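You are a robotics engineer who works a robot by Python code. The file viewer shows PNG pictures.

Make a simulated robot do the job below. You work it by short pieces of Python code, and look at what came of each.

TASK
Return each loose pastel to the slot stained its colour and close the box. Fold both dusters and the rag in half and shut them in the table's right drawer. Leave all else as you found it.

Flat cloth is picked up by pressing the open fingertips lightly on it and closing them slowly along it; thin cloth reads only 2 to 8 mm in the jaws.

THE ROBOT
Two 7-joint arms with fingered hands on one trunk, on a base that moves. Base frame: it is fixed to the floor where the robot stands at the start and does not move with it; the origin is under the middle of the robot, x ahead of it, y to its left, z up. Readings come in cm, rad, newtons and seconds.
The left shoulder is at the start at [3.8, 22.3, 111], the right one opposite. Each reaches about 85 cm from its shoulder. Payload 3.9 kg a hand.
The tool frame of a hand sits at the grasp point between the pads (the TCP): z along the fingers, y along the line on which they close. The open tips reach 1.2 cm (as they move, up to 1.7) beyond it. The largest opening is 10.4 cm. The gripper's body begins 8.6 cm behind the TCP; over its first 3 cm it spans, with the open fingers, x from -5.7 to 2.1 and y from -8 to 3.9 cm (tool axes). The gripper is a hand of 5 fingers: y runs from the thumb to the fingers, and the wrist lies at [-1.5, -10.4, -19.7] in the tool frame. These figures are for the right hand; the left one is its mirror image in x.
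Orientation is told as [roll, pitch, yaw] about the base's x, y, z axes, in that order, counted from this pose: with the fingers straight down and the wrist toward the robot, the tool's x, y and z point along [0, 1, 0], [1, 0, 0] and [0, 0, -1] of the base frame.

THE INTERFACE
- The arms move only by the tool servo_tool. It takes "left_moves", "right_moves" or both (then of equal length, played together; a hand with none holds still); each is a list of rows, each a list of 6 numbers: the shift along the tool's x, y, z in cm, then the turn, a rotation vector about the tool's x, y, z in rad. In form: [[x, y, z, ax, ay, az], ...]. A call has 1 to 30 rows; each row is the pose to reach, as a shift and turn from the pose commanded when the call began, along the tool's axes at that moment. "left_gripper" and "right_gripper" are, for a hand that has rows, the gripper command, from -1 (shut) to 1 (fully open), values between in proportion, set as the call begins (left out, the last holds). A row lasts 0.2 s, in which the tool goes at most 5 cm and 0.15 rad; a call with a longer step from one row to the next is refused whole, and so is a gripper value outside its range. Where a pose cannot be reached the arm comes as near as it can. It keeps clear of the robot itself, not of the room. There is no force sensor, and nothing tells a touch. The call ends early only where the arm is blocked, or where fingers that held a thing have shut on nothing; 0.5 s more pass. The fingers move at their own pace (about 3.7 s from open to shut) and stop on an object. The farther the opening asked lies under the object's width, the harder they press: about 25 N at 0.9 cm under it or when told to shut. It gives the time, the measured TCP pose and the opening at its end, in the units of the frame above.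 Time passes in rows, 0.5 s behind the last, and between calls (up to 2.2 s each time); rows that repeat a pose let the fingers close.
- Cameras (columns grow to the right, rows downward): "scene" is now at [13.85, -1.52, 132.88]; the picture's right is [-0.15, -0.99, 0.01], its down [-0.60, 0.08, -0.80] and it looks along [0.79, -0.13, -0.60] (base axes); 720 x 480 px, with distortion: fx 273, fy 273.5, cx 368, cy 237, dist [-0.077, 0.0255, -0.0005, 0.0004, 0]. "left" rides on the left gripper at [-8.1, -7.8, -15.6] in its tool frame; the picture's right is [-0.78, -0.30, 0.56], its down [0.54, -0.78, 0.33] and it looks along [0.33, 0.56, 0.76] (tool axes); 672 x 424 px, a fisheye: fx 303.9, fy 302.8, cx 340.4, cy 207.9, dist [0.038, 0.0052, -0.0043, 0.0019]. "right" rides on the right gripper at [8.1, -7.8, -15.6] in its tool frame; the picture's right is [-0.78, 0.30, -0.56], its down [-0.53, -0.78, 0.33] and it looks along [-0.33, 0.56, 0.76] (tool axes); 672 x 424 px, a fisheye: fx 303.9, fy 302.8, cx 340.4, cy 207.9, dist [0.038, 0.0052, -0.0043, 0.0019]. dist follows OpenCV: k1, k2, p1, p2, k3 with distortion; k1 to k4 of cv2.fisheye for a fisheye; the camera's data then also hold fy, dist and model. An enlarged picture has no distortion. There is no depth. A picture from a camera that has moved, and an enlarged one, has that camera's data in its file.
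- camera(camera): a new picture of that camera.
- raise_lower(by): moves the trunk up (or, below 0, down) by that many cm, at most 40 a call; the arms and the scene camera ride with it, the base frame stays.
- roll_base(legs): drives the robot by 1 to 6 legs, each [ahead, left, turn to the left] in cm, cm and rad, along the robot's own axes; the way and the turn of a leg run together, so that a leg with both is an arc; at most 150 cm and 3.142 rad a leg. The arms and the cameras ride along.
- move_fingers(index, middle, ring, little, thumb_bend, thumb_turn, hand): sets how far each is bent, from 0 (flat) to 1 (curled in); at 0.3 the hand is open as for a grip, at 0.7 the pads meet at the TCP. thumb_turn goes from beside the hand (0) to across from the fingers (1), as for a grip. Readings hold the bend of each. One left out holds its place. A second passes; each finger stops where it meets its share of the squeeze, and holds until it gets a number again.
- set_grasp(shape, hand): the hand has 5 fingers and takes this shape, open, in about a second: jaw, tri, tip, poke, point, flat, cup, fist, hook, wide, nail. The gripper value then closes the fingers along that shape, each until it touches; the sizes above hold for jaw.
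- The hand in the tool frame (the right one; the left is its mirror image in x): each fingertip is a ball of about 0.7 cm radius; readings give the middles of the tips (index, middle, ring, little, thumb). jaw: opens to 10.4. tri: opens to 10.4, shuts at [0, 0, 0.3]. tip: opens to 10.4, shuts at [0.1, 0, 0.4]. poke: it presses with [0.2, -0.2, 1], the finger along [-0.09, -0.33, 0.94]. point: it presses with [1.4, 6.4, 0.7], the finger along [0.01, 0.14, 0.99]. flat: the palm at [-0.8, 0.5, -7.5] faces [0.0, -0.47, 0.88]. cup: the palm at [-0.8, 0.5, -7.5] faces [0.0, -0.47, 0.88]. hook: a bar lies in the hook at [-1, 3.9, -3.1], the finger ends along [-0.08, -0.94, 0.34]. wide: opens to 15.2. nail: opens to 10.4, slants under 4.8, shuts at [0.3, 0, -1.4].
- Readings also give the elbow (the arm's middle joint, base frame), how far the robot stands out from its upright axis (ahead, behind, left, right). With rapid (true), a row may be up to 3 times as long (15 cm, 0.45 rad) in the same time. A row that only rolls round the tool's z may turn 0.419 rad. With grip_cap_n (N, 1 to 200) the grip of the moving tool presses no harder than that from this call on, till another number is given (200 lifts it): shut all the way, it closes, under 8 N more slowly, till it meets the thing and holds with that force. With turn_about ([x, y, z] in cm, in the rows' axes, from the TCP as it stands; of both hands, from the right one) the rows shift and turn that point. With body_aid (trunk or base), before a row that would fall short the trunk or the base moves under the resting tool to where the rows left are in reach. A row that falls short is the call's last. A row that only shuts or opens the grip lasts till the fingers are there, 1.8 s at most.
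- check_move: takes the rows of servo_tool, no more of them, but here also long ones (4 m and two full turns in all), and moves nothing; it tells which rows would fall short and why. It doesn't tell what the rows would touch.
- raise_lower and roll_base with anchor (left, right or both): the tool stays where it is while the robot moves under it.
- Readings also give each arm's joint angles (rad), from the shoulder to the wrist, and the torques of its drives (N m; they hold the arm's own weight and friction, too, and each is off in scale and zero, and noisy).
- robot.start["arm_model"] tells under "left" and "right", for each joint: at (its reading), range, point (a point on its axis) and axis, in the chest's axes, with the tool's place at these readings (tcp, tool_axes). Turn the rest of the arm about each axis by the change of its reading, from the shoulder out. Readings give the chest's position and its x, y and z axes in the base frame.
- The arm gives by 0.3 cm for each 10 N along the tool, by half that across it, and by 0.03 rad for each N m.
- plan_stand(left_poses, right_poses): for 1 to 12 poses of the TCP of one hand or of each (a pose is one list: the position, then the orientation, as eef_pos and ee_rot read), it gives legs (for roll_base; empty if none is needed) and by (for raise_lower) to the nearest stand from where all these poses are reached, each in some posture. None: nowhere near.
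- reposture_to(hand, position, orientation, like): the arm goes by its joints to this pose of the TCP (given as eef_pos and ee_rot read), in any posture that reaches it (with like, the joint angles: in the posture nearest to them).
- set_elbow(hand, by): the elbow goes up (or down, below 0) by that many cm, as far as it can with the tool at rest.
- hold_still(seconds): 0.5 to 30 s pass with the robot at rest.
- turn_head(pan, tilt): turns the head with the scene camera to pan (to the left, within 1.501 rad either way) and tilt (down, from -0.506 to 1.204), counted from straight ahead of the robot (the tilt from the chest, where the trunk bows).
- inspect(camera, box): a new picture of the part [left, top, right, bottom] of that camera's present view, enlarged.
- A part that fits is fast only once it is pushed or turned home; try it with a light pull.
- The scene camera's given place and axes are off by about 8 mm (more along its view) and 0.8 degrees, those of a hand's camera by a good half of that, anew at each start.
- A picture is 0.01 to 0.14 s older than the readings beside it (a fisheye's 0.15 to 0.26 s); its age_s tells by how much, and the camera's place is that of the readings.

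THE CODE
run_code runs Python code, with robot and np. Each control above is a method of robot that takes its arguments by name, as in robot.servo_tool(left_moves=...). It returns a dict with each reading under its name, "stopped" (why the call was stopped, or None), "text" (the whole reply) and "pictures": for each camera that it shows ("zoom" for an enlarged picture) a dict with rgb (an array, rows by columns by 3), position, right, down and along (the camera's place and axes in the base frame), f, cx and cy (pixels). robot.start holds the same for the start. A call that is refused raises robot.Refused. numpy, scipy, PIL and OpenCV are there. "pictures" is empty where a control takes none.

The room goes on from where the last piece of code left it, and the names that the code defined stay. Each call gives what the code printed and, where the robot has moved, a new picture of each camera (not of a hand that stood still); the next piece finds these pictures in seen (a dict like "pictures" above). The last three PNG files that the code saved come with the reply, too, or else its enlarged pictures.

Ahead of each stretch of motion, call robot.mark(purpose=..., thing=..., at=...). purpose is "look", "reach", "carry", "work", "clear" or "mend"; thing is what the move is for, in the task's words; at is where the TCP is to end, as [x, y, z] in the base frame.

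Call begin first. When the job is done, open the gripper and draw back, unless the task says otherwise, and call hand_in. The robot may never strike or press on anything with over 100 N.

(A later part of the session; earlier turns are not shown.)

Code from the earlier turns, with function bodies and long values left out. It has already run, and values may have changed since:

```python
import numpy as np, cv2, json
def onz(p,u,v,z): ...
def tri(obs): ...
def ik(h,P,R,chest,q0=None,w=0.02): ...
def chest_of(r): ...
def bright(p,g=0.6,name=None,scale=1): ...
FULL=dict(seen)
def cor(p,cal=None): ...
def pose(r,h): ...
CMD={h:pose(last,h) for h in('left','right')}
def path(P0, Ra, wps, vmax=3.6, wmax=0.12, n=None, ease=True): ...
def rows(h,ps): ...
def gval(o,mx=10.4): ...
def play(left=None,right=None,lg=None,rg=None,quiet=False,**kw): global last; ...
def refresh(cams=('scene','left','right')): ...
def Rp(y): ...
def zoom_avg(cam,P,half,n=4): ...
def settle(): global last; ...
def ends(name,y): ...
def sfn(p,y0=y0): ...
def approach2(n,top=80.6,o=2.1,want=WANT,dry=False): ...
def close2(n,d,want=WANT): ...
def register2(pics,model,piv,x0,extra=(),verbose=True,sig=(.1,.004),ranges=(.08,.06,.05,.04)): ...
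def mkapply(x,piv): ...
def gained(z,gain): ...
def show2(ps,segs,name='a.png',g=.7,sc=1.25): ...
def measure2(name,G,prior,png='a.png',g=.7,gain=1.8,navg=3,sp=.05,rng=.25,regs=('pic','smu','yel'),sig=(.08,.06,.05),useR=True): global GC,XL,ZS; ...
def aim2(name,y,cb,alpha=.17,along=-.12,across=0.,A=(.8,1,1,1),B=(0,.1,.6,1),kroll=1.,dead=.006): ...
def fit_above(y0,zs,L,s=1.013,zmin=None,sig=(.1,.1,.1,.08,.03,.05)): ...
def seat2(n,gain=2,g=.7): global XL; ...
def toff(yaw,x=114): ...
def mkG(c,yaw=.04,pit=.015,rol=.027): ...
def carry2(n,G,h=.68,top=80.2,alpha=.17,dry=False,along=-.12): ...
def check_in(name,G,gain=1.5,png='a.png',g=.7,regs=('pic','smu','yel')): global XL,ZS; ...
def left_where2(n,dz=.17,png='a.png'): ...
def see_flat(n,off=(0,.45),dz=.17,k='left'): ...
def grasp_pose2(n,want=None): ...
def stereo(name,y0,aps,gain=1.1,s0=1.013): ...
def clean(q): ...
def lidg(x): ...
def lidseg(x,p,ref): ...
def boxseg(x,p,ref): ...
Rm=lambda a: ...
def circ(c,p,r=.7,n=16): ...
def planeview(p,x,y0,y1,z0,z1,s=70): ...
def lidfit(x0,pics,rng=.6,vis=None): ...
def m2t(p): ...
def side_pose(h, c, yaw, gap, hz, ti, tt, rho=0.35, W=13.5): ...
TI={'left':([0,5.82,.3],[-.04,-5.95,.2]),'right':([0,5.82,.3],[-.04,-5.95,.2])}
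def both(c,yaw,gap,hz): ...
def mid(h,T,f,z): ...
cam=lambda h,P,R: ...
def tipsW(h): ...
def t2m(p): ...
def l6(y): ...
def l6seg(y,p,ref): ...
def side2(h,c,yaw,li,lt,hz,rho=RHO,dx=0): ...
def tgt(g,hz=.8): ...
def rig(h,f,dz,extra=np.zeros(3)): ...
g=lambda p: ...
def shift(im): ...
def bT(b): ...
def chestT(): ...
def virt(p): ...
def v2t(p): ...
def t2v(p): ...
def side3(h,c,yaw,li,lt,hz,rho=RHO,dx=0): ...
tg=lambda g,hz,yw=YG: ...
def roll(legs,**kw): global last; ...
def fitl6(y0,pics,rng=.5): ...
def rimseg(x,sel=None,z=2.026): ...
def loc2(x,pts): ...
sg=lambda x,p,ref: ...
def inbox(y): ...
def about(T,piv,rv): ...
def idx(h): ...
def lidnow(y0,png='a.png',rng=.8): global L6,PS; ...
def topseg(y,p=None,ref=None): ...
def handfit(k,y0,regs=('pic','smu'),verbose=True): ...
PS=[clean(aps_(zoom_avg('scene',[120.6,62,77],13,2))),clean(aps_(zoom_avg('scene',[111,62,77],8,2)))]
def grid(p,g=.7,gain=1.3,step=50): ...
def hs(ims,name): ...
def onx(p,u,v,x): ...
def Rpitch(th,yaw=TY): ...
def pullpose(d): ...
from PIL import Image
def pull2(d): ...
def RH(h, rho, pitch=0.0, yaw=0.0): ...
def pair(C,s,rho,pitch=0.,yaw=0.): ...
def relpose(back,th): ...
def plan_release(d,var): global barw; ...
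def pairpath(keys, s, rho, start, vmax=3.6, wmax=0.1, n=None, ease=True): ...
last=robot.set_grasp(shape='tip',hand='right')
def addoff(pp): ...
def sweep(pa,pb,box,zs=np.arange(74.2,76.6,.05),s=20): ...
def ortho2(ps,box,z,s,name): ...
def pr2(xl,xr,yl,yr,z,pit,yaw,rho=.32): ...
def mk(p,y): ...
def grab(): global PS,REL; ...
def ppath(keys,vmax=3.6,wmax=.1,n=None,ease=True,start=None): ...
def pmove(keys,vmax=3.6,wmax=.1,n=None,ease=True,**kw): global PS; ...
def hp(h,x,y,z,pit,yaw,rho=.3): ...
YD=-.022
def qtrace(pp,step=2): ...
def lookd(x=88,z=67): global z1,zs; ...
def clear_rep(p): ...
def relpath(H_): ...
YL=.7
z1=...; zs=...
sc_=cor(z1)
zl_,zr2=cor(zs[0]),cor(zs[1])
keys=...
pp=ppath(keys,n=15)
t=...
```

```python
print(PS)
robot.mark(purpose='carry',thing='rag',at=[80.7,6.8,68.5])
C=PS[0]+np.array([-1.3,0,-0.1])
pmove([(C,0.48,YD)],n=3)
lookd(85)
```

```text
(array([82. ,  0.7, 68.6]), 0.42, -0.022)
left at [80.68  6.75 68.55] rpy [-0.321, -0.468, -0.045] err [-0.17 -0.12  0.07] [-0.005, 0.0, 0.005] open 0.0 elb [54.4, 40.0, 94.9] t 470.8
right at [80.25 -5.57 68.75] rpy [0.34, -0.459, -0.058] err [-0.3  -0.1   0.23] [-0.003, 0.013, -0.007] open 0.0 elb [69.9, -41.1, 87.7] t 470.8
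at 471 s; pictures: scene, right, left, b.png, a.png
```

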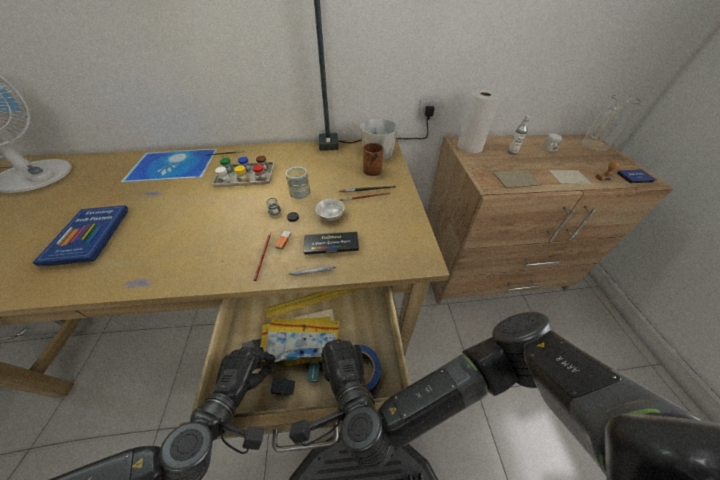

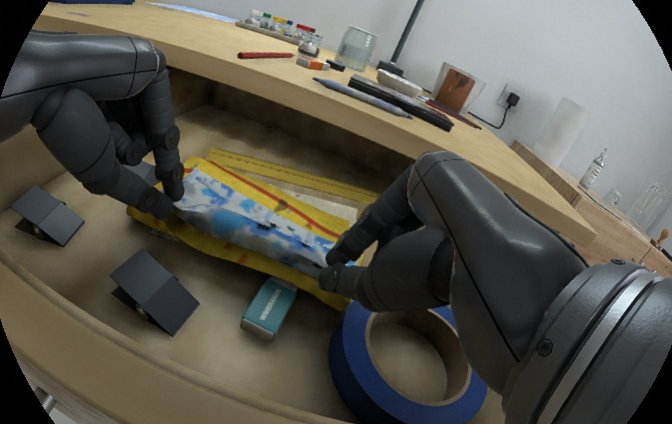

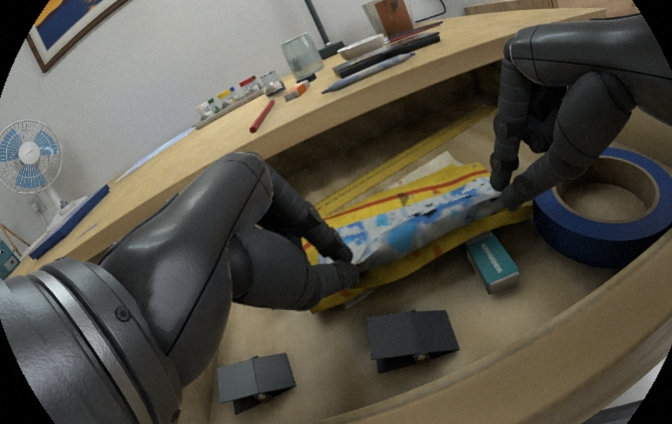

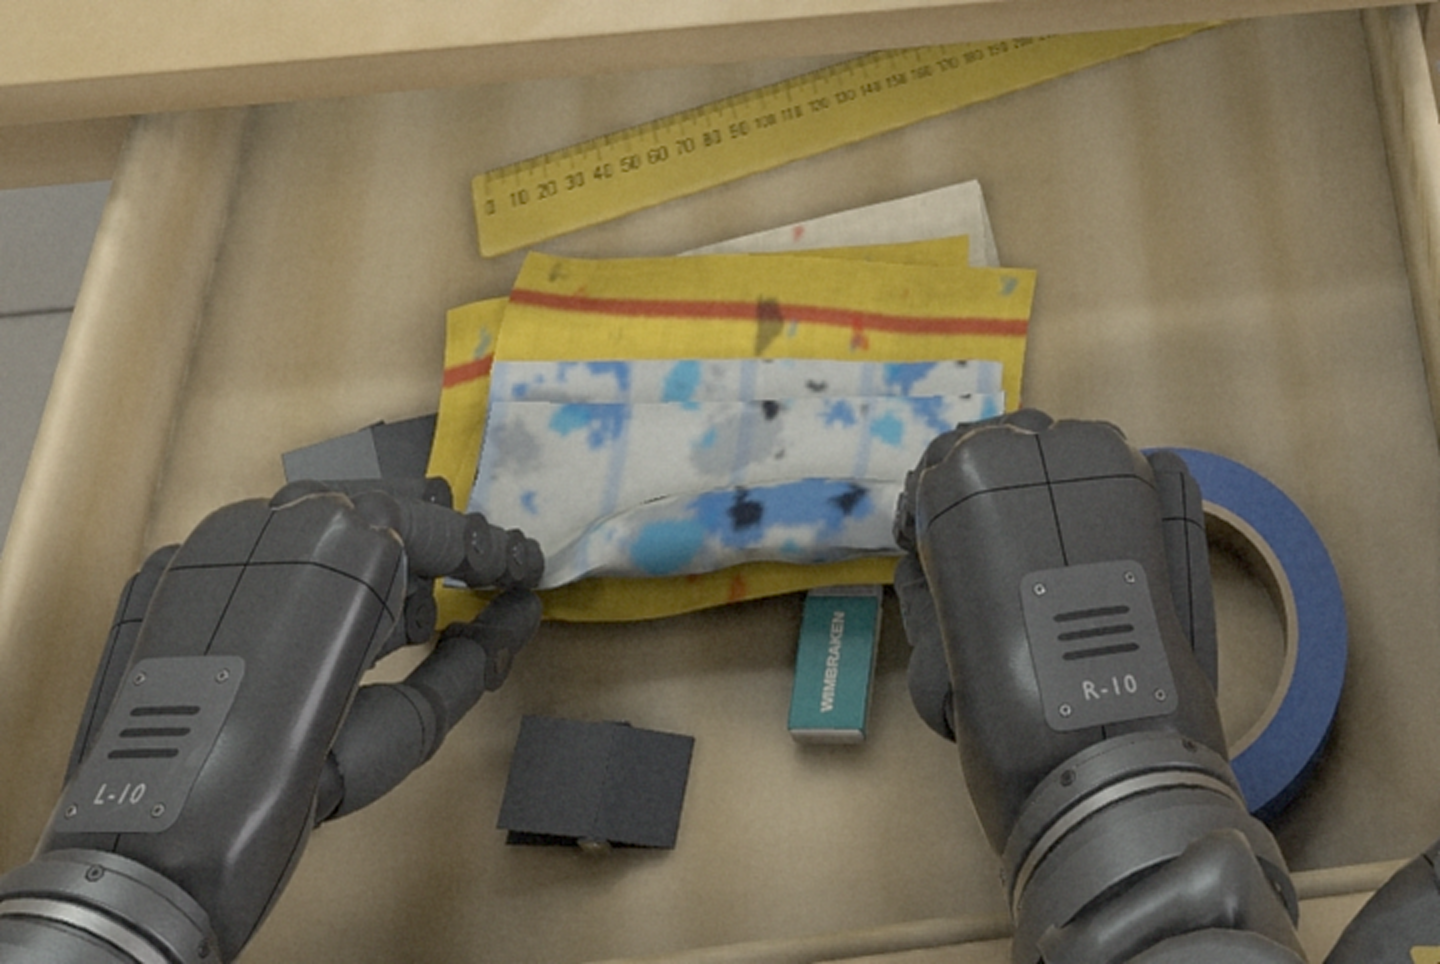

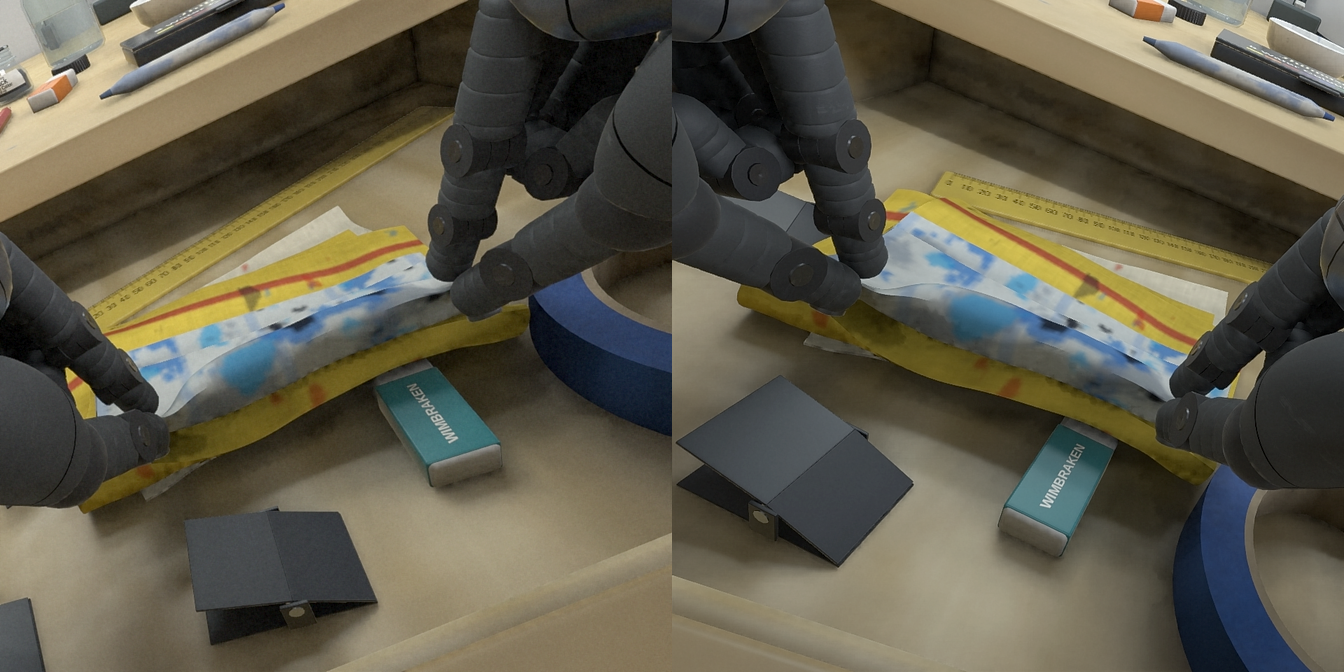

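```python
zs2=[zoom_avg('left',[82,0.5,68],7.5,2),zoom_avg('right',[82,0.5,68],7.5,2)]
hs([bright(q,.8) for q in zs2],'a.png')
z2=zoom_avg('scene',[83,0,67.5],7.5,3); Image.fromarray(bright(z2,.7,scale=2)).save('b.png')
```

```text
at 471 s; pictures: a.png, b.png
```

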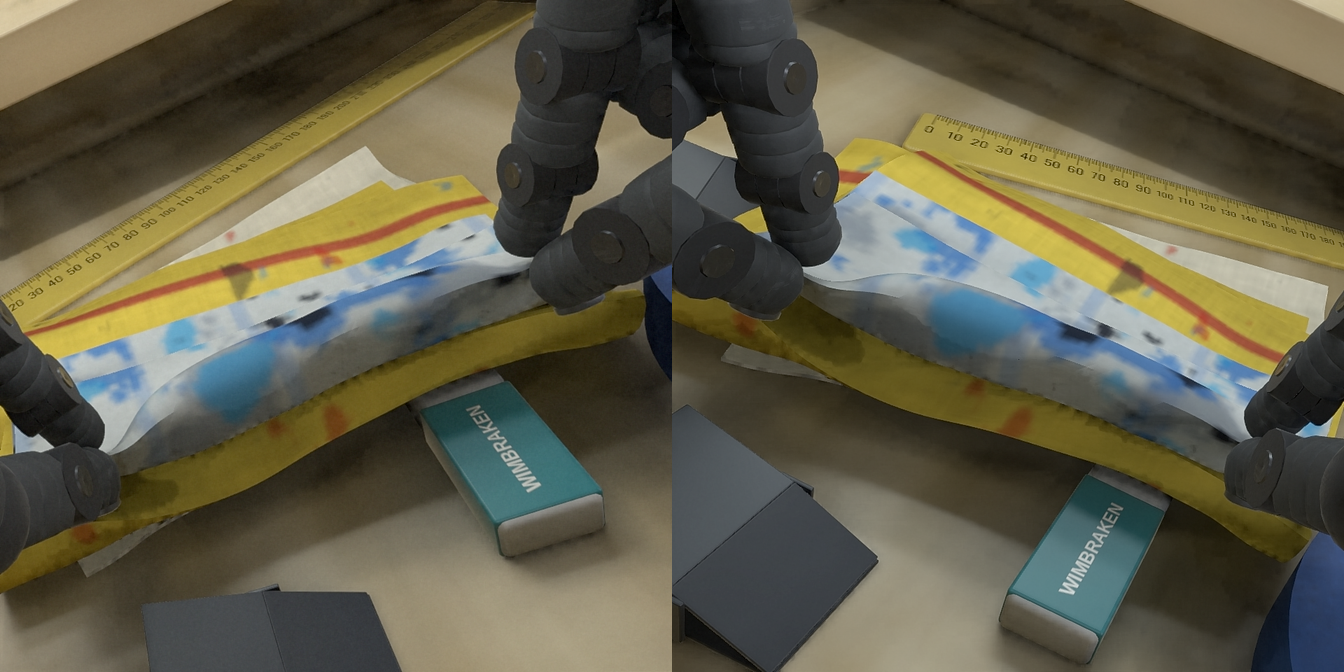

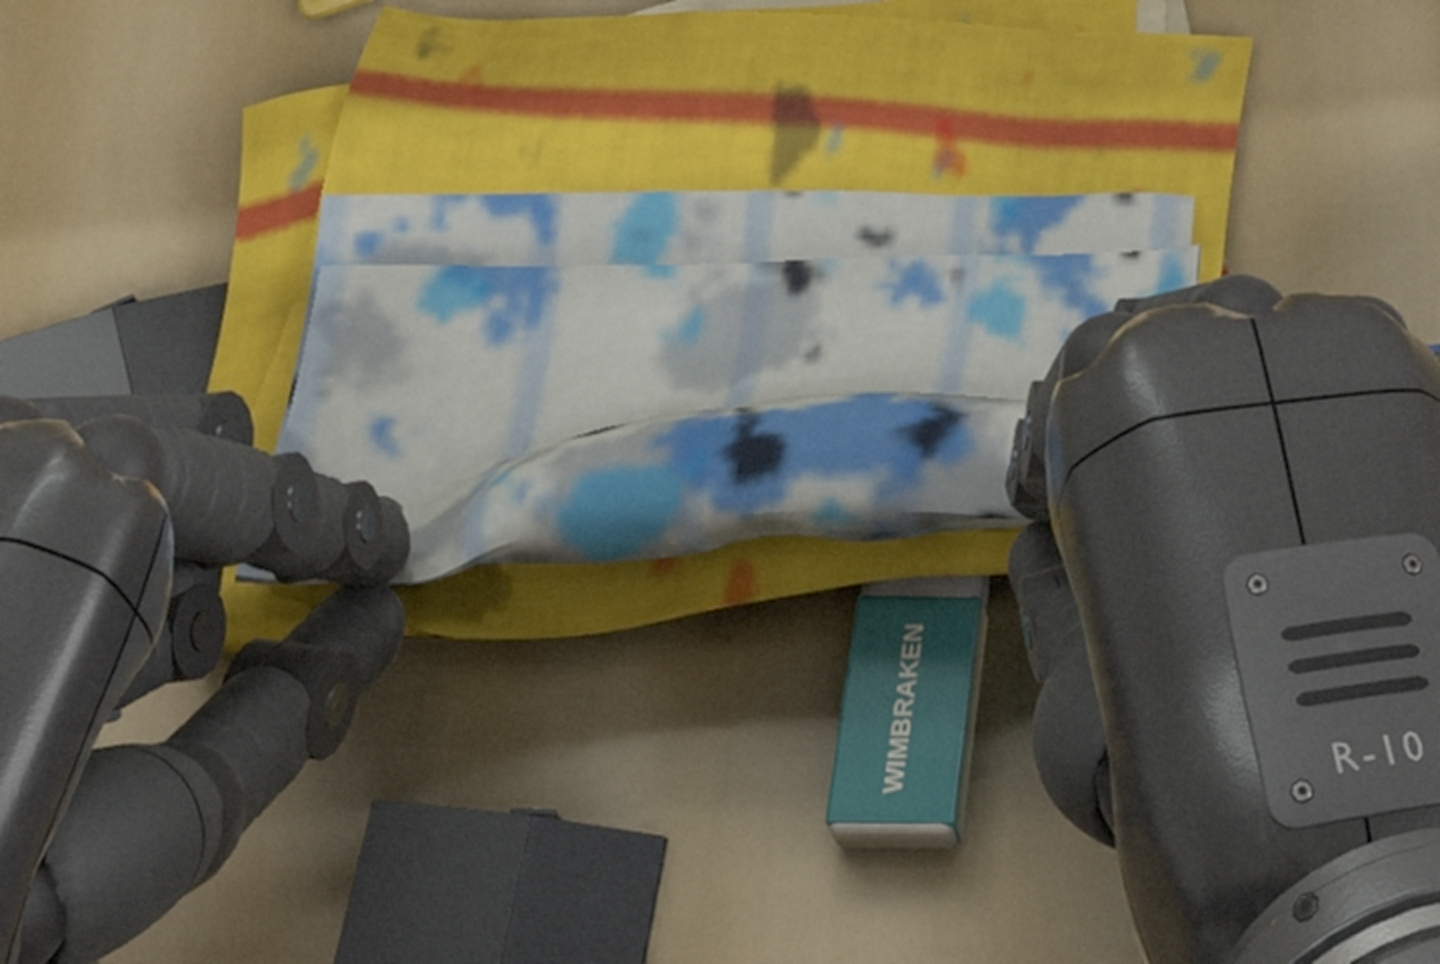

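```python
Lz,Rzz,Sz=cor(zs2[0]),cor(zs2[1]),cor(z2)
for nm,l,r_,s in [('black1',(315,318),(403,336),(752,455)),('black2',(422,276),(516,383),(932,430)),('cyan',(236,376),(292,316),(618,512)),('toprow spot',(277,322),(432,330),(797,275)),('bottom spot',(310,297),(478,337),(875,236)),('yellow red',(335,420),(345,423),(741,582))]:
    print(nm,tri([(Lz,*l),(Rzz,*r_),(Sz,s[0]/2,s[1]/2)]))
print(tipsW('left'),tipsW('right'))
for p in [(330,195),(1193,197),(320,265),(1197,246),(238,578)]: print(p,onz(Sz,p[0]/2,p[1]/2,66.5))
```

```text
black1 (array([82.51, -0.26, 67.68]), [0.29, 0.37, 0.19])
black2 (array([82.76, -3.41, 67.26]), [0.27, 0.34, 0.15])
cyan (array([81.83,  2.25, 67.59]), [0.25, 0.49, 0.34])
toprow spot (array([87.19, -0.44, 64.52]), [0.22, 0.35, 0.19])
bottom spot (array([87.85, -1.92, 64.4 ]), [0.22, 0.36, 0.19])
yellow red (array([81.19,  0.32, 65.38]), [0.22, 0.35, 0.21])
[[81.42  6.43 68.38]
 [78.34  9.43 72.83]
 [77.99 11.23 72.75]
 [77.92 12.53 72.93]
 [80.09  6.62 67.82]] [[ 80.81  -5.19  68.68]
 [ 77.67  -7.97  72.96]
 [ 77.28  -9.81  73.01]
 [ 76.99 -11.04  73.07]
 [ 79.56  -5.34  67.87]]
(330, 195) [89.15  7.98 66.5 ]
(1193, 197) [86.94 -8.45 66.5 ]
(320, 265) [87.77  8.01 66.5 ]
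(1197, 246) [85.97 -8.47 66.5 ]
(238, 578) [82.16  8.81 66.5 ]
at 471 s; pictures: none, as the robot has not moved
```

```python
robot.mark(purpose='work',thing='rag',at=[78.9,7.0,69.0])
pp=ppath([(PS[0]+np.array([-1.8,0,0.5]),0.5,YD)],n=4)
n=len(pp['left'])
for h,s in(('left',1),('right',-1)):
    pp[h]=[(P+np.array([0,s*0.2*(i+1)/n,0]),R) for i,(P,R) in enumerate(pp[h])]
clear_rep(pp); qtrace(pp)
print(robot.check_move(left_moves=rows('left',pp['left']),right_moves=rows('right',pp['right']))['text'])
```

```text
edge clearance 12.63 front clearance -0.98
left q4 max 2.17 q6 min -0.87 q2 1.11 1.13 err 0.0 max dq 0.03
right q4 max 1.94 q6 min -1.58 q2 0.28 0.28 err 0.0 max dq 0.02
every row is in reach
left fingertips at the last pose, as now bent (base frame): [[79.6, 6.6, 68.9], [76.4, 9.6, 73.3], [76.2, 11.3, 73.3], [76.1, 12.6, 73.3], [78.3, 6.8, 68.3]]
right fingertips at the last pose, as now bent (base frame): [[79.1, -5.5, 69.2], [75.8, -8.2, 73.4], [75.4, -10.0, 73.4], [75.1, -11.3, 73.5], [77.8, -5.6, 68.4]]
at 471 s; pictures: scene
```

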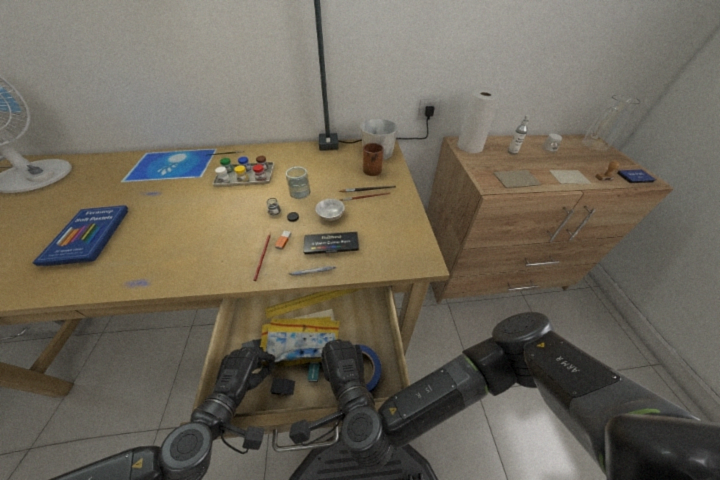

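```python
def frontcl(h,P,R,x0=66.4,x1=69.6,zt=72.6):
    sx=1 if h=='right' else -1; o=[]
    for a,r in (((-1.5*sx,-10.4,-19.7),5),((8.1*sx,-7.8,-15.6),2.8),((0,-5,-7),2.5)):
        X=P+R@np.array(a); o.append((np.round(X,1).tolist(),round(np.hypot(max(X[0]-x1,x0-X[0],0),max(X[2]-zt,0))-r,1)))
    return o
for h in TI: print('now',h,frontcl(h,*pose(last,h)))
for pit in(.5,.4,.34):
    pp=ppath([(PS[0]+np.array([-1.8,0,0.5]),pit,YD)],n=4)
    for h in TI: print(pit,h,frontcl(h,*pp[h][-1]))
    qtrace(pp)
```

```text
now left [([63.5, 15.2, 80.1], np.float64(3.0)), ([65.8, 4.7, 80.5], np.float64(5.1)), ([73.3, 9.3, 72.2], np.float64(1.2))]
now right [([62.5, -12.5, 80.3], np.float64(3.7)), ([65.7, -2.3, 80.9], np.float64(5.5)), ([72.7, -7.5, 72.5], np.float64(0.6))]
0.5 left [([61.7, 15.3, 80.2], np.float64(4.0)), ([63.9, 4.8, 80.6], np.float64(5.6)), ([71.6, 9.4, 72.5], np.float64(-0.5))]
0.5 right [([60.7, -12.6, 80.0], np.float64(4.4)), ([63.8, -2.3, 80.7], np.float64(5.7)), ([71.1, -7.4, 72.5], np.float64(-1.0))]
left q4 max 2.17 q6 min -0.87 q2 1.11 1.12 err 0.0 max dq 0.02
right q4 max 1.94 q6 min -1.58 q2 0.28 0.28 err 0.0 max dq 0.02
0.4 left [([62.9, 15.3, 81.9], np.float64(5.0)), ([65.1, 4.8, 82.1], np.float64(6.8)), ([72.0, 9.4, 73.2], np.float64(0.0))]
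0.4 right [([61.9, -12.6, 81.7], np.float64(5.2)), ([65.0, -2.3, 82.1], np.float64(6.8)), ([71.5, -7.4, 73.2], np.float64(-0.5))]
left q4 max 2.21 q6 min -0.84 q2 1.11 1.14 err 0.0 max dq 0.04
right q4 max 1.98 q6 min -1.55 q2 0.29 0.29 err 0.0 max dq 0.02
0.34 left [([63.7, 15.3, 82.9], np.float64(5.6)), ([65.9, 4.8, 82.9], np.float64(7.5)), ([72.3, 9.4, 73.7], np.float64(0.4))]
0.34 right [([62.6, -12.6, 82.7], np.float64(5.8)), ([65.9, -2.4, 82.9], np.float64(7.6)), ([71.8, -7.4, 73.6], np.float64(-0.1))]
left q4 max 2.23 q6 min -0.83 q2 1.11 1.15 err 0.0 max dq 0.08
right q4 max 1.99 q6 min -1.53 q2 0.29 0.3 err 0.0 max dq 0.05
at 471 s; pictures: none, as the robot has not moved
```

```python
robot.mark(purpose='work',thing='rag',at=[79.1,7.0,69.2])
C=PS[0]+np.array([-1.7,0,0.7])
pp=ppath([(C,0.38,YD)],n=4); n=4
for h,s in(('left',1),('right',-1)):
    pp[h]=[(P+np.array([0,s*0.2*(i+1)/n,0]),R) for i,(P,R) in enumerate(pp[h])]
play(left=pp['left'],right=pp['right']); PS=(C,0.38,YD)
def lookr():
    global zs2,z2
    refresh()
    zs2=[zoom_avg('left',[82,0.5,67.5],8.5,1),zoom_avg('right',[82,0.5,67.5],8.5,1)]
    hs([bright(q,.8) for q in zs2],'a.png')
    z2=zoom_avg('scene',[84,0,67],9,2); Image.fromarray(bright(z2,.7,scale=2)).save('b.png')
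lookr()
```

```text
left at [78.95  6.93 69.31] rpy [-0.319, -0.361, -0.045] err [-0.19 -0.14  0.13] [0.0, 0.007, 0.007] open 0.0 elb [54.5, 40.8, 96.5] t 472.0
right at [78.57 -5.8  69.47] rpy [0.342, -0.363, -0.058] err [-0.29 -0.13  0.25] [0.001, 0.009, -0.006] open 0.0 elb [69.7, -41.8, 87.8] t 472.0
at 472 s; pictures: scene, right, left, a.png, b.png
```

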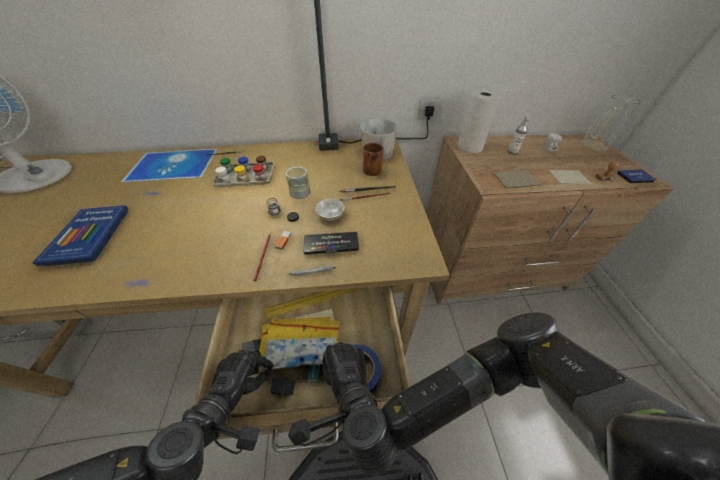

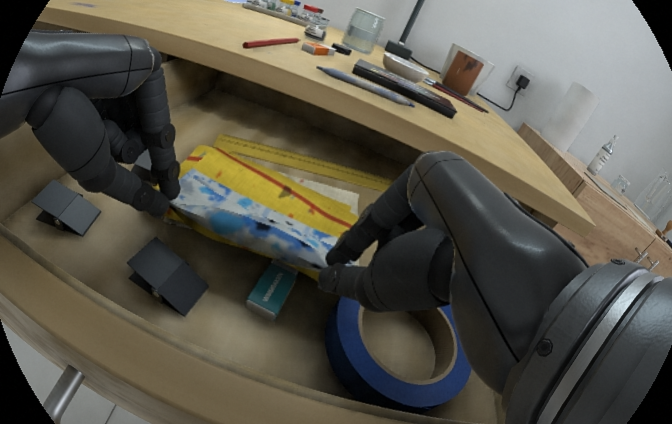

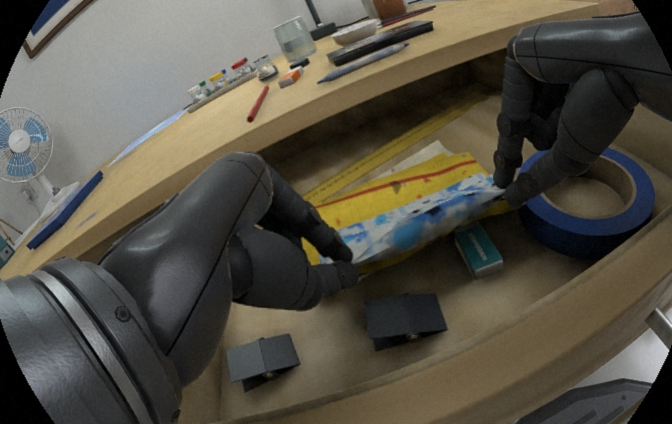

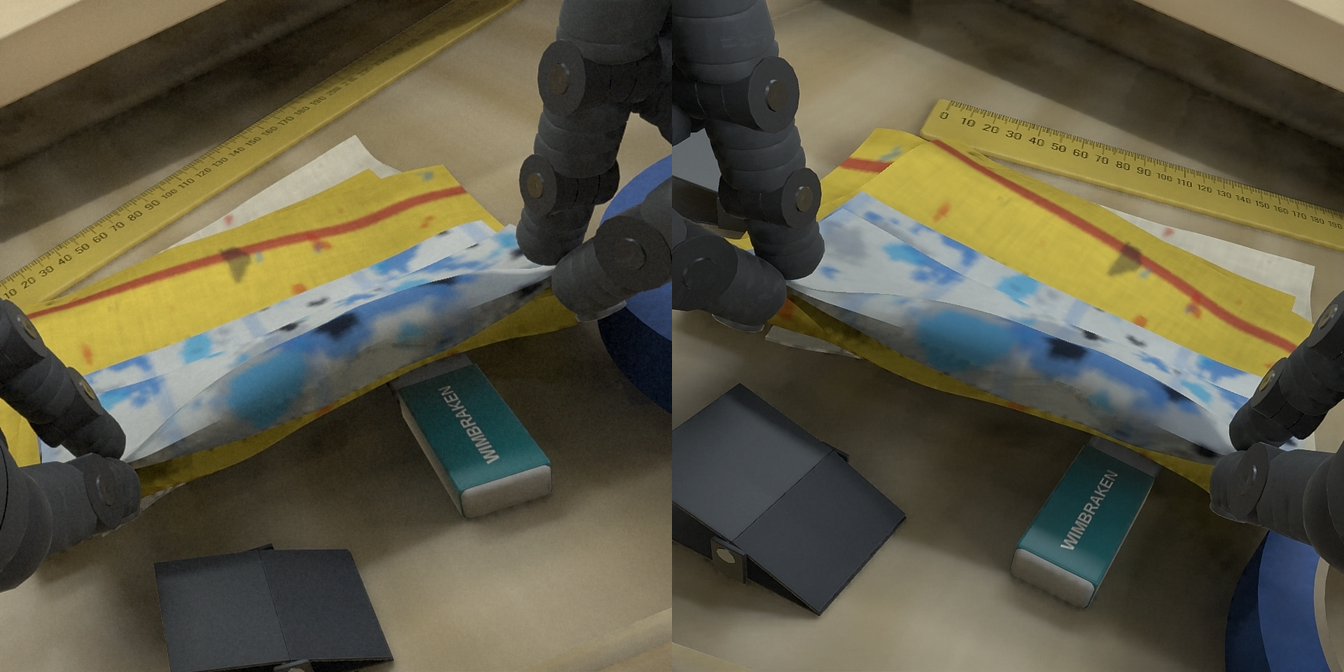

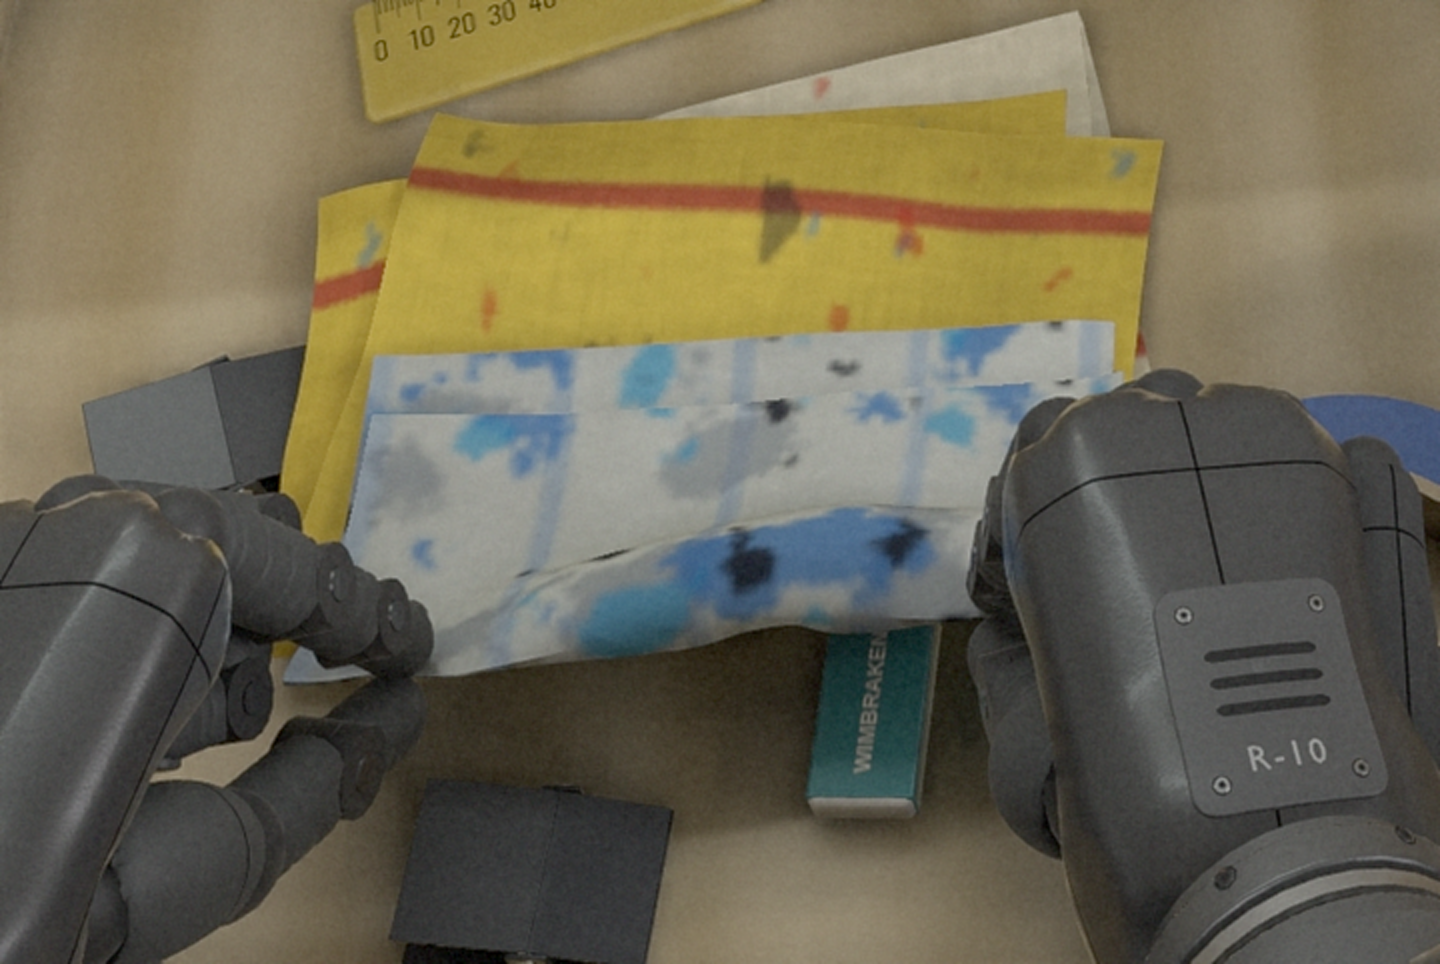

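```python
robot.mark(purpose='clear',thing='rag',at=[79.1,7.0,69.2])
play(left=[CMD['left']]*3,right=[CMD['right']]*3,lg=gval(3.0),rg=gval(3.0))
lookr()
```

```text
left at [78.96  6.91 69.3 ] rpy [-0.319, -0.361, -0.045] err [-0.18 -0.16  0.12] [0.0, 0.007, 0.007] open 2.82 elb [54.5, 40.8, 96.5] t 473.6
right at [78.57 -5.77 69.47] rpy [0.342, -0.363, -0.058] err [-0.29 -0.1   0.25] [0.001, 0.009, -0.006] open 3.03 elb [69.7, -41.8, 87.8] t 473.6
at 474 s; pictures: scene, right, left, a.png, b.png
```

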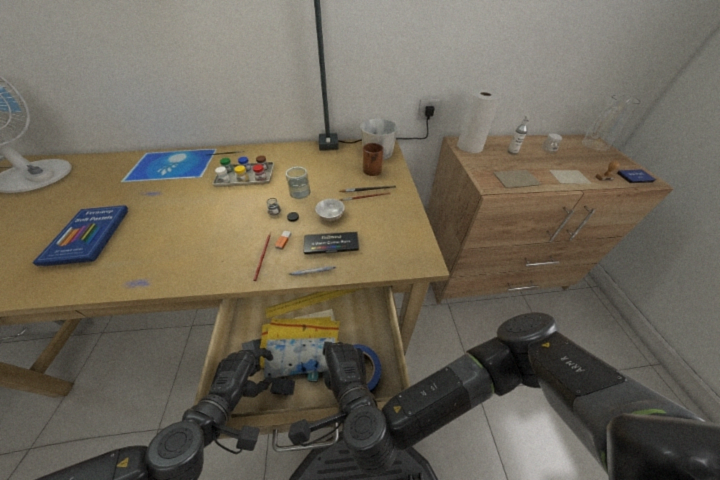

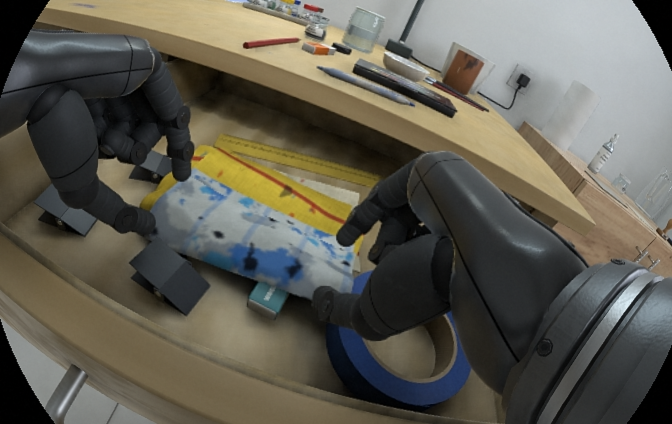

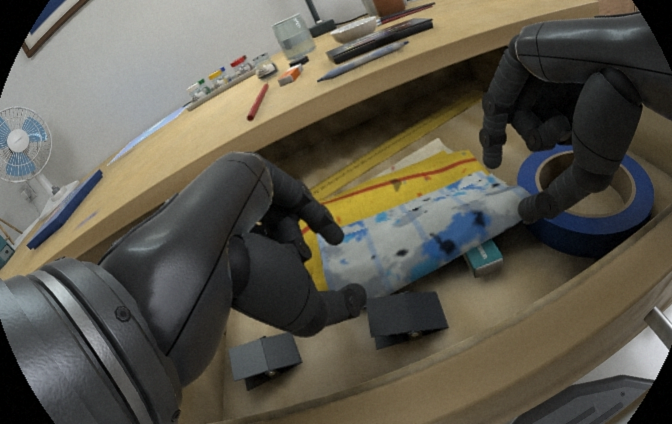

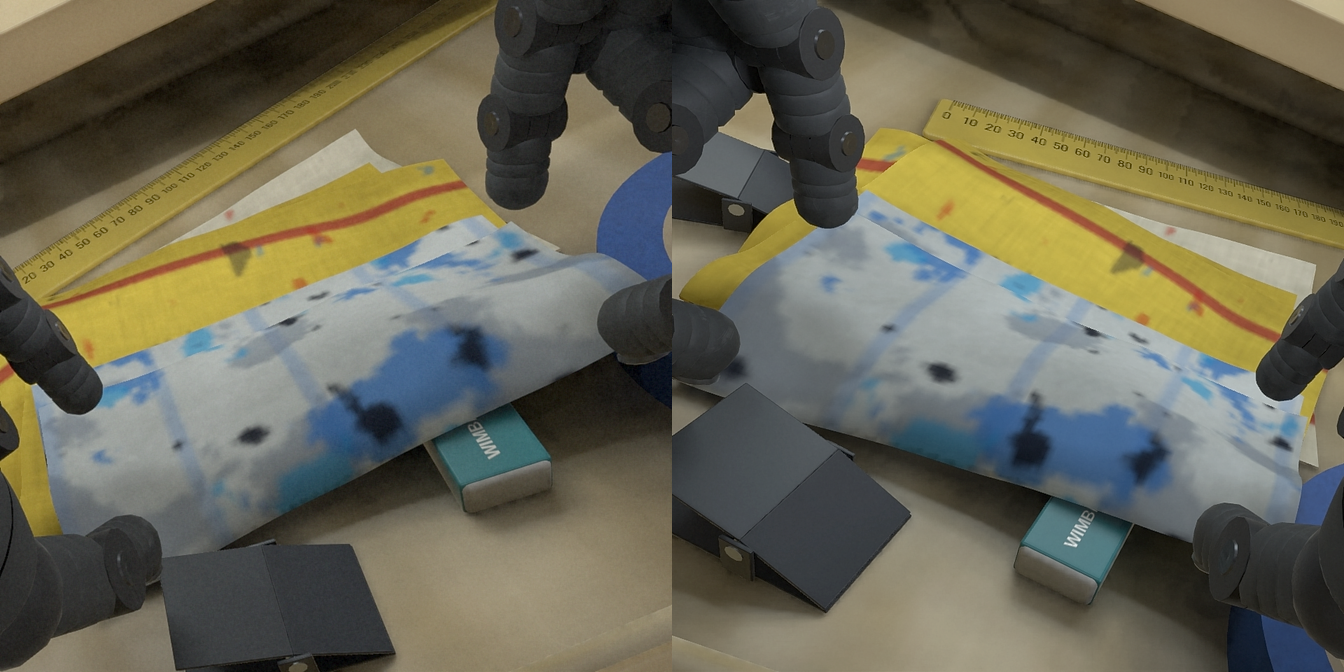

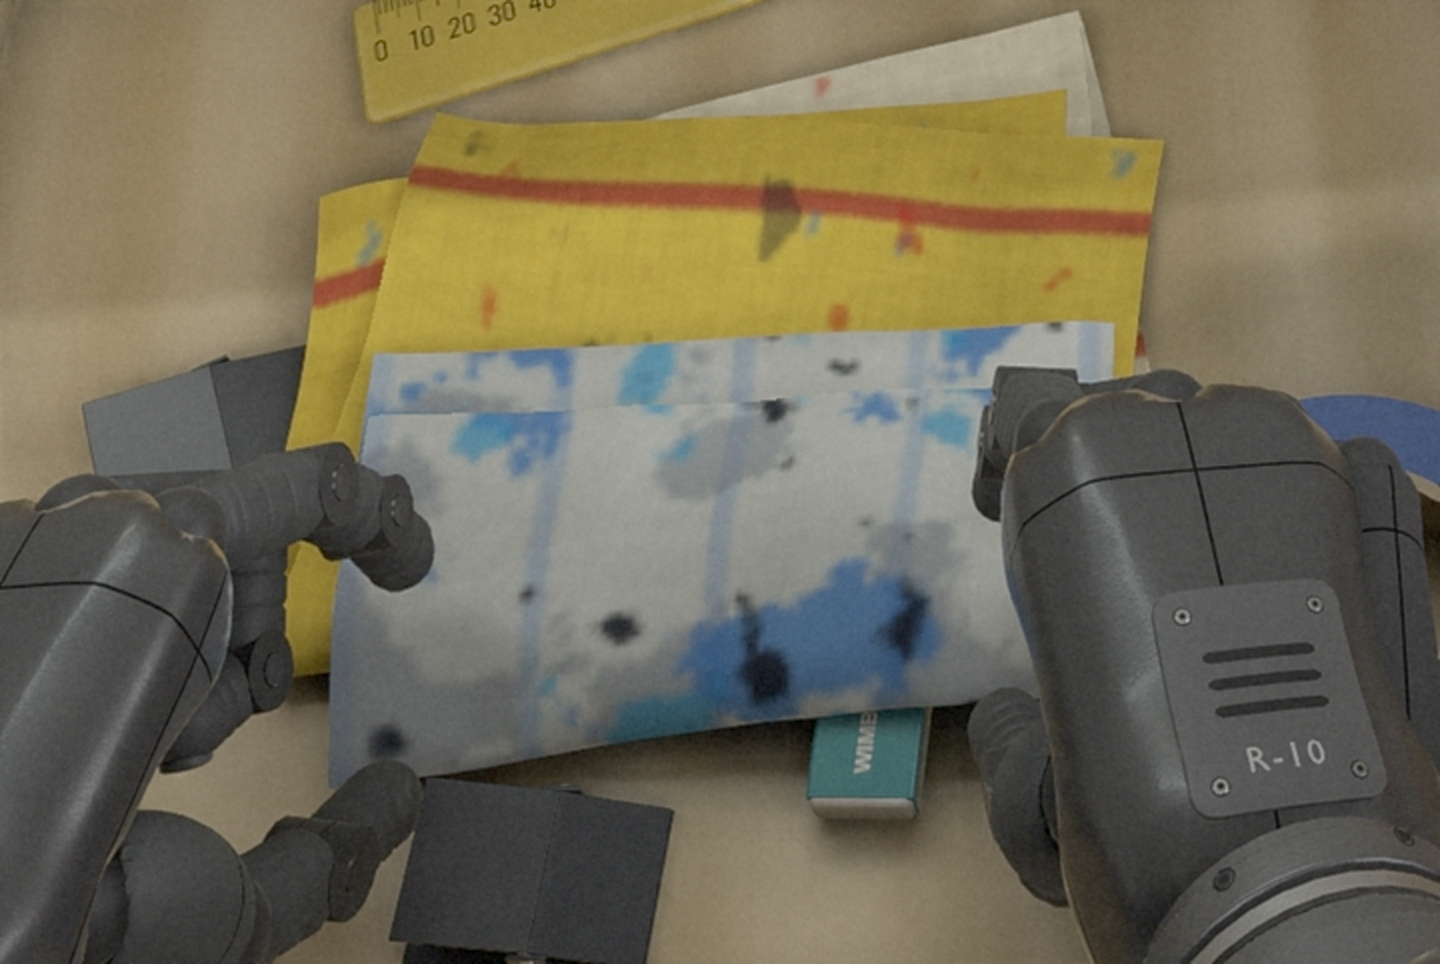

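```python
def handpts(h):
    sx=1 if h=='right' else -1
    pts=[]
    for a,b,r in (((0,.55,.5),(0,2.1,-.8),.75),((0,2.1,-.8),(0,3.3,-3),.85),((0,3.3,-3),(0,3.2,-7.3),1.0),((-1.6,3,-4),(-1.6,3.2,-7.3),1.0),((-4.6,2.5,-4.5),(-4.6,3,-7.5),1.0),((0,-.9,.45),(0,-3.5,-3),.9),((0,-3.5,-3),(0,-4.2,-8),1.3),((-1.5,-10.4,-19.7),(-1.5,-4,-12),4),((8.1,-7.8,-15.6),(8.1,-7.8,-15.6),2.8)):
        for t in np.linspace(0,1,5):
            X=np.array(a,float)*(1-t)+np.array(b,float)*t; X[0]*=sx; pts.append(np.r_[X,r])
    return np.array(pts)
def boxd(X,lo,hi): return np.linalg.norm(np.maximum(np.maximum(np.array(lo)-X,X-np.array(hi)),0),axis=1)
def clr(h,P,R,d=32):
    H=handpts(h); X=P+H[:,:3]@R.T; Xs=X.copy(); Xs[:,0]-=.023*(X[:,1]+1.6)
    f=boxd(Xs,(98.6-d,-24,63.5),(101.6-d,21.5,72.6))-H[:,3]
    b=boxd(Xs,(95-d,-8.5,67),(98.6-d,5,68))-H[:,3]
    t=boxd(Xs,(95.6,-38,72.9),(150,150,75.3))-H[:,3]
    return f,b,t
RL=lambda pit,yaw,rho=0.: RH('left',rho,pit,yaw)
Pl,Rl=CMD['left']; Pr,Rr_=CMD['right']
for yw,yy,pit in((-.25,12,.7),(-.4,12,.7),(-.25,14,.7),(-.4,11,.55),(-.55,11,.8)):
    W=[(Pl+[-.6,.3,4.2],Rl),(np.array([73,9.5,78.]),RL(.42,yw*.4,.25)),(np.array([64.2,yy-.5,76.]),RL(pit-.12,yw*.9,.1)),(np.array([63.6,yy,68.]),RL(pit,yw,.0))]
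    ps=path(Pl,Rl,W)
    c=[clr('left',*p) for p in ps]
    print(yw,yy,pit,len(ps),'front',round(min(k[0].min() for k in c),1),'bar',round(min(k[1].min() for k in c),1))
    print(robot.check_move(left_moves=rows('left',ps))['text'][:330])
    q=np.array(last['left_joint angles']); qs=[]
    for P,R in ps:
        q,e,el=ik('left',P,R,chest_of(last),q); qs.append(np.r_[q,e])
    print(np.round(qs[-1],2),np.round(np.abs(np.diff(np.array(qs)[:,:7],axis=0)).max(),2),el)
print([ (j['range']) for j in robot.start['arm_model']['left']['joints']] if 'joints' in robot.start['arm_model']['left'] else robot.start['arm_model']['left'])
```

```text
-0.25 12 0.7 15 front 1.3 bar 6.1
left hand would fall short: row 6, 7, 8, 9 (row 6: joint 4 at its end (1 is at the shoulder); short by 1.5 cm and 0.017 rad; another posture of the arm reaches the last pose; with body_aid the robot looks for a place from which the rows are in reach)
left fingertips at the last pose, as now bent (base frame): [[65.3, 11.3, 69.2]
[-0.07  1.15 -1.59  2.06 -1.65 -1.39  2.19  0.  ] 0.23 [48.62 41.1  96.06]
-0.4 12 0.7 15 front 1.3 bar 5.9
left hand would fall short: row 6, 7, 8 (row 6: joint 4 at its end (1 is at the shoulder); short by 1.1 cm and 0.017 rad; another posture of the arm reaches the last pose; with body_aid the robot looks for a place from which the rows are in reach)
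left fingertips at the last pose, as now bent (base frame): [[65.2, 11.0, 69.2], [
[-0.02  1.22 -1.61  2.05 -1.74 -1.27  2.28  0.  ] 0.25 [49.59 42.08 98.08]
-0.25 14 0.7 15 front 1.3 bar 8.0
left hand would fall short: row 6, 7, 8, 9 (row 6: joint 4 at its end (1 is at the shoulder); short by 1.7 cm and 0.017 rad; another posture of the arm reaches the last pose; with body_aid the robot looks for a place from which the rows are in reach)
left fingertips at the last pose, as now bent (base frame): [[65.3, 13.3, 69.2]
[-0.07  1.2  -1.6   2.05 -1.67 -1.39  2.26  0.  ] 0.24 [48.9  41.77 97.42]
-0.4 11 0.55 15 front 0.9 bar 4.9
left hand would fall short: row 6, 7, 8, 9, 10 (row 6: joint 4 at its end (1 is at the shoulder); short by 1.0 cm and 0.017 rad; another posture of the arm reaches the last pose; with body_aid the robot looks for a place from which the rows are in reach)
left fingertips at the last pose, as now bent (base frame): [[65.3, 10.0, 6
[-0.04  1.26 -1.56  2.18 -1.56 -1.13  2.13  0.  ] 0.29 [49.63 42.54 99.2 ]
-0.55 11 0.8 15 front 1.3 bar 4.9
left hand would fall short: row 6, 7 (row 6: joint 4 at its end (1 is at the shoulder); short by 1.1 cm and 0.017 rad; another posture of the arm reaches the last pose; with body_aid the robot looks for a place from which the rows are in reach)
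left fingertips at the last pose, as now bent (base frame): [[65.0, 9.8, 69.4], [60.8
[ 0.06  1.22 -1.67  1.95 -1.93 -1.25  2.4   0.  ] 0.24 [50.47 41.97 97.84]
{'at': [0.76637, 0.48084, -0.45396, 1.78757, 0.44017, -1.58406, 0.49969], 'range': [[-1.15192, 2.96706], [-0.40143, 2.56563], [-2.56563, 2.56563], [0.03491, 2.51327], [-2.86234, 2.86234], [-2.00713, 2.00713], [-3.00197, 3.00197]], 'point': [[3.85, 15.38, 0.05], [3.85, 22.33, 0.05], [9.9, 26.88, -6.22], [25.6, 36.7, -19.9], [33.3, 32.8, -15.09], [46.39, 22.95, -2.66], [50.11, 22.95, -6.71]], 'axis': [[0.0, -1.0, 0.0002], [0.7194, 0.0002, 0.6945], [-0.6158, -0.4624, 0.638], [-0.0268, -0.797, -0.6034], [-0.6366, 0.479, -0.6044], [-0.3527, -0.8778, -0.3242], [-0.6774, 0.0004, 0.7356]], 'slides': [False, False, False, False, False, False, False], 'tcp': [58.72, 21.44, -21.26], 'tool_axes': [[0.0003, 1.0, -0.0003], [0.9952, -0.0002, 0.0983], [0.0983, -0.0004, -0.9952]]}
at 474 s; pictures: scene
```

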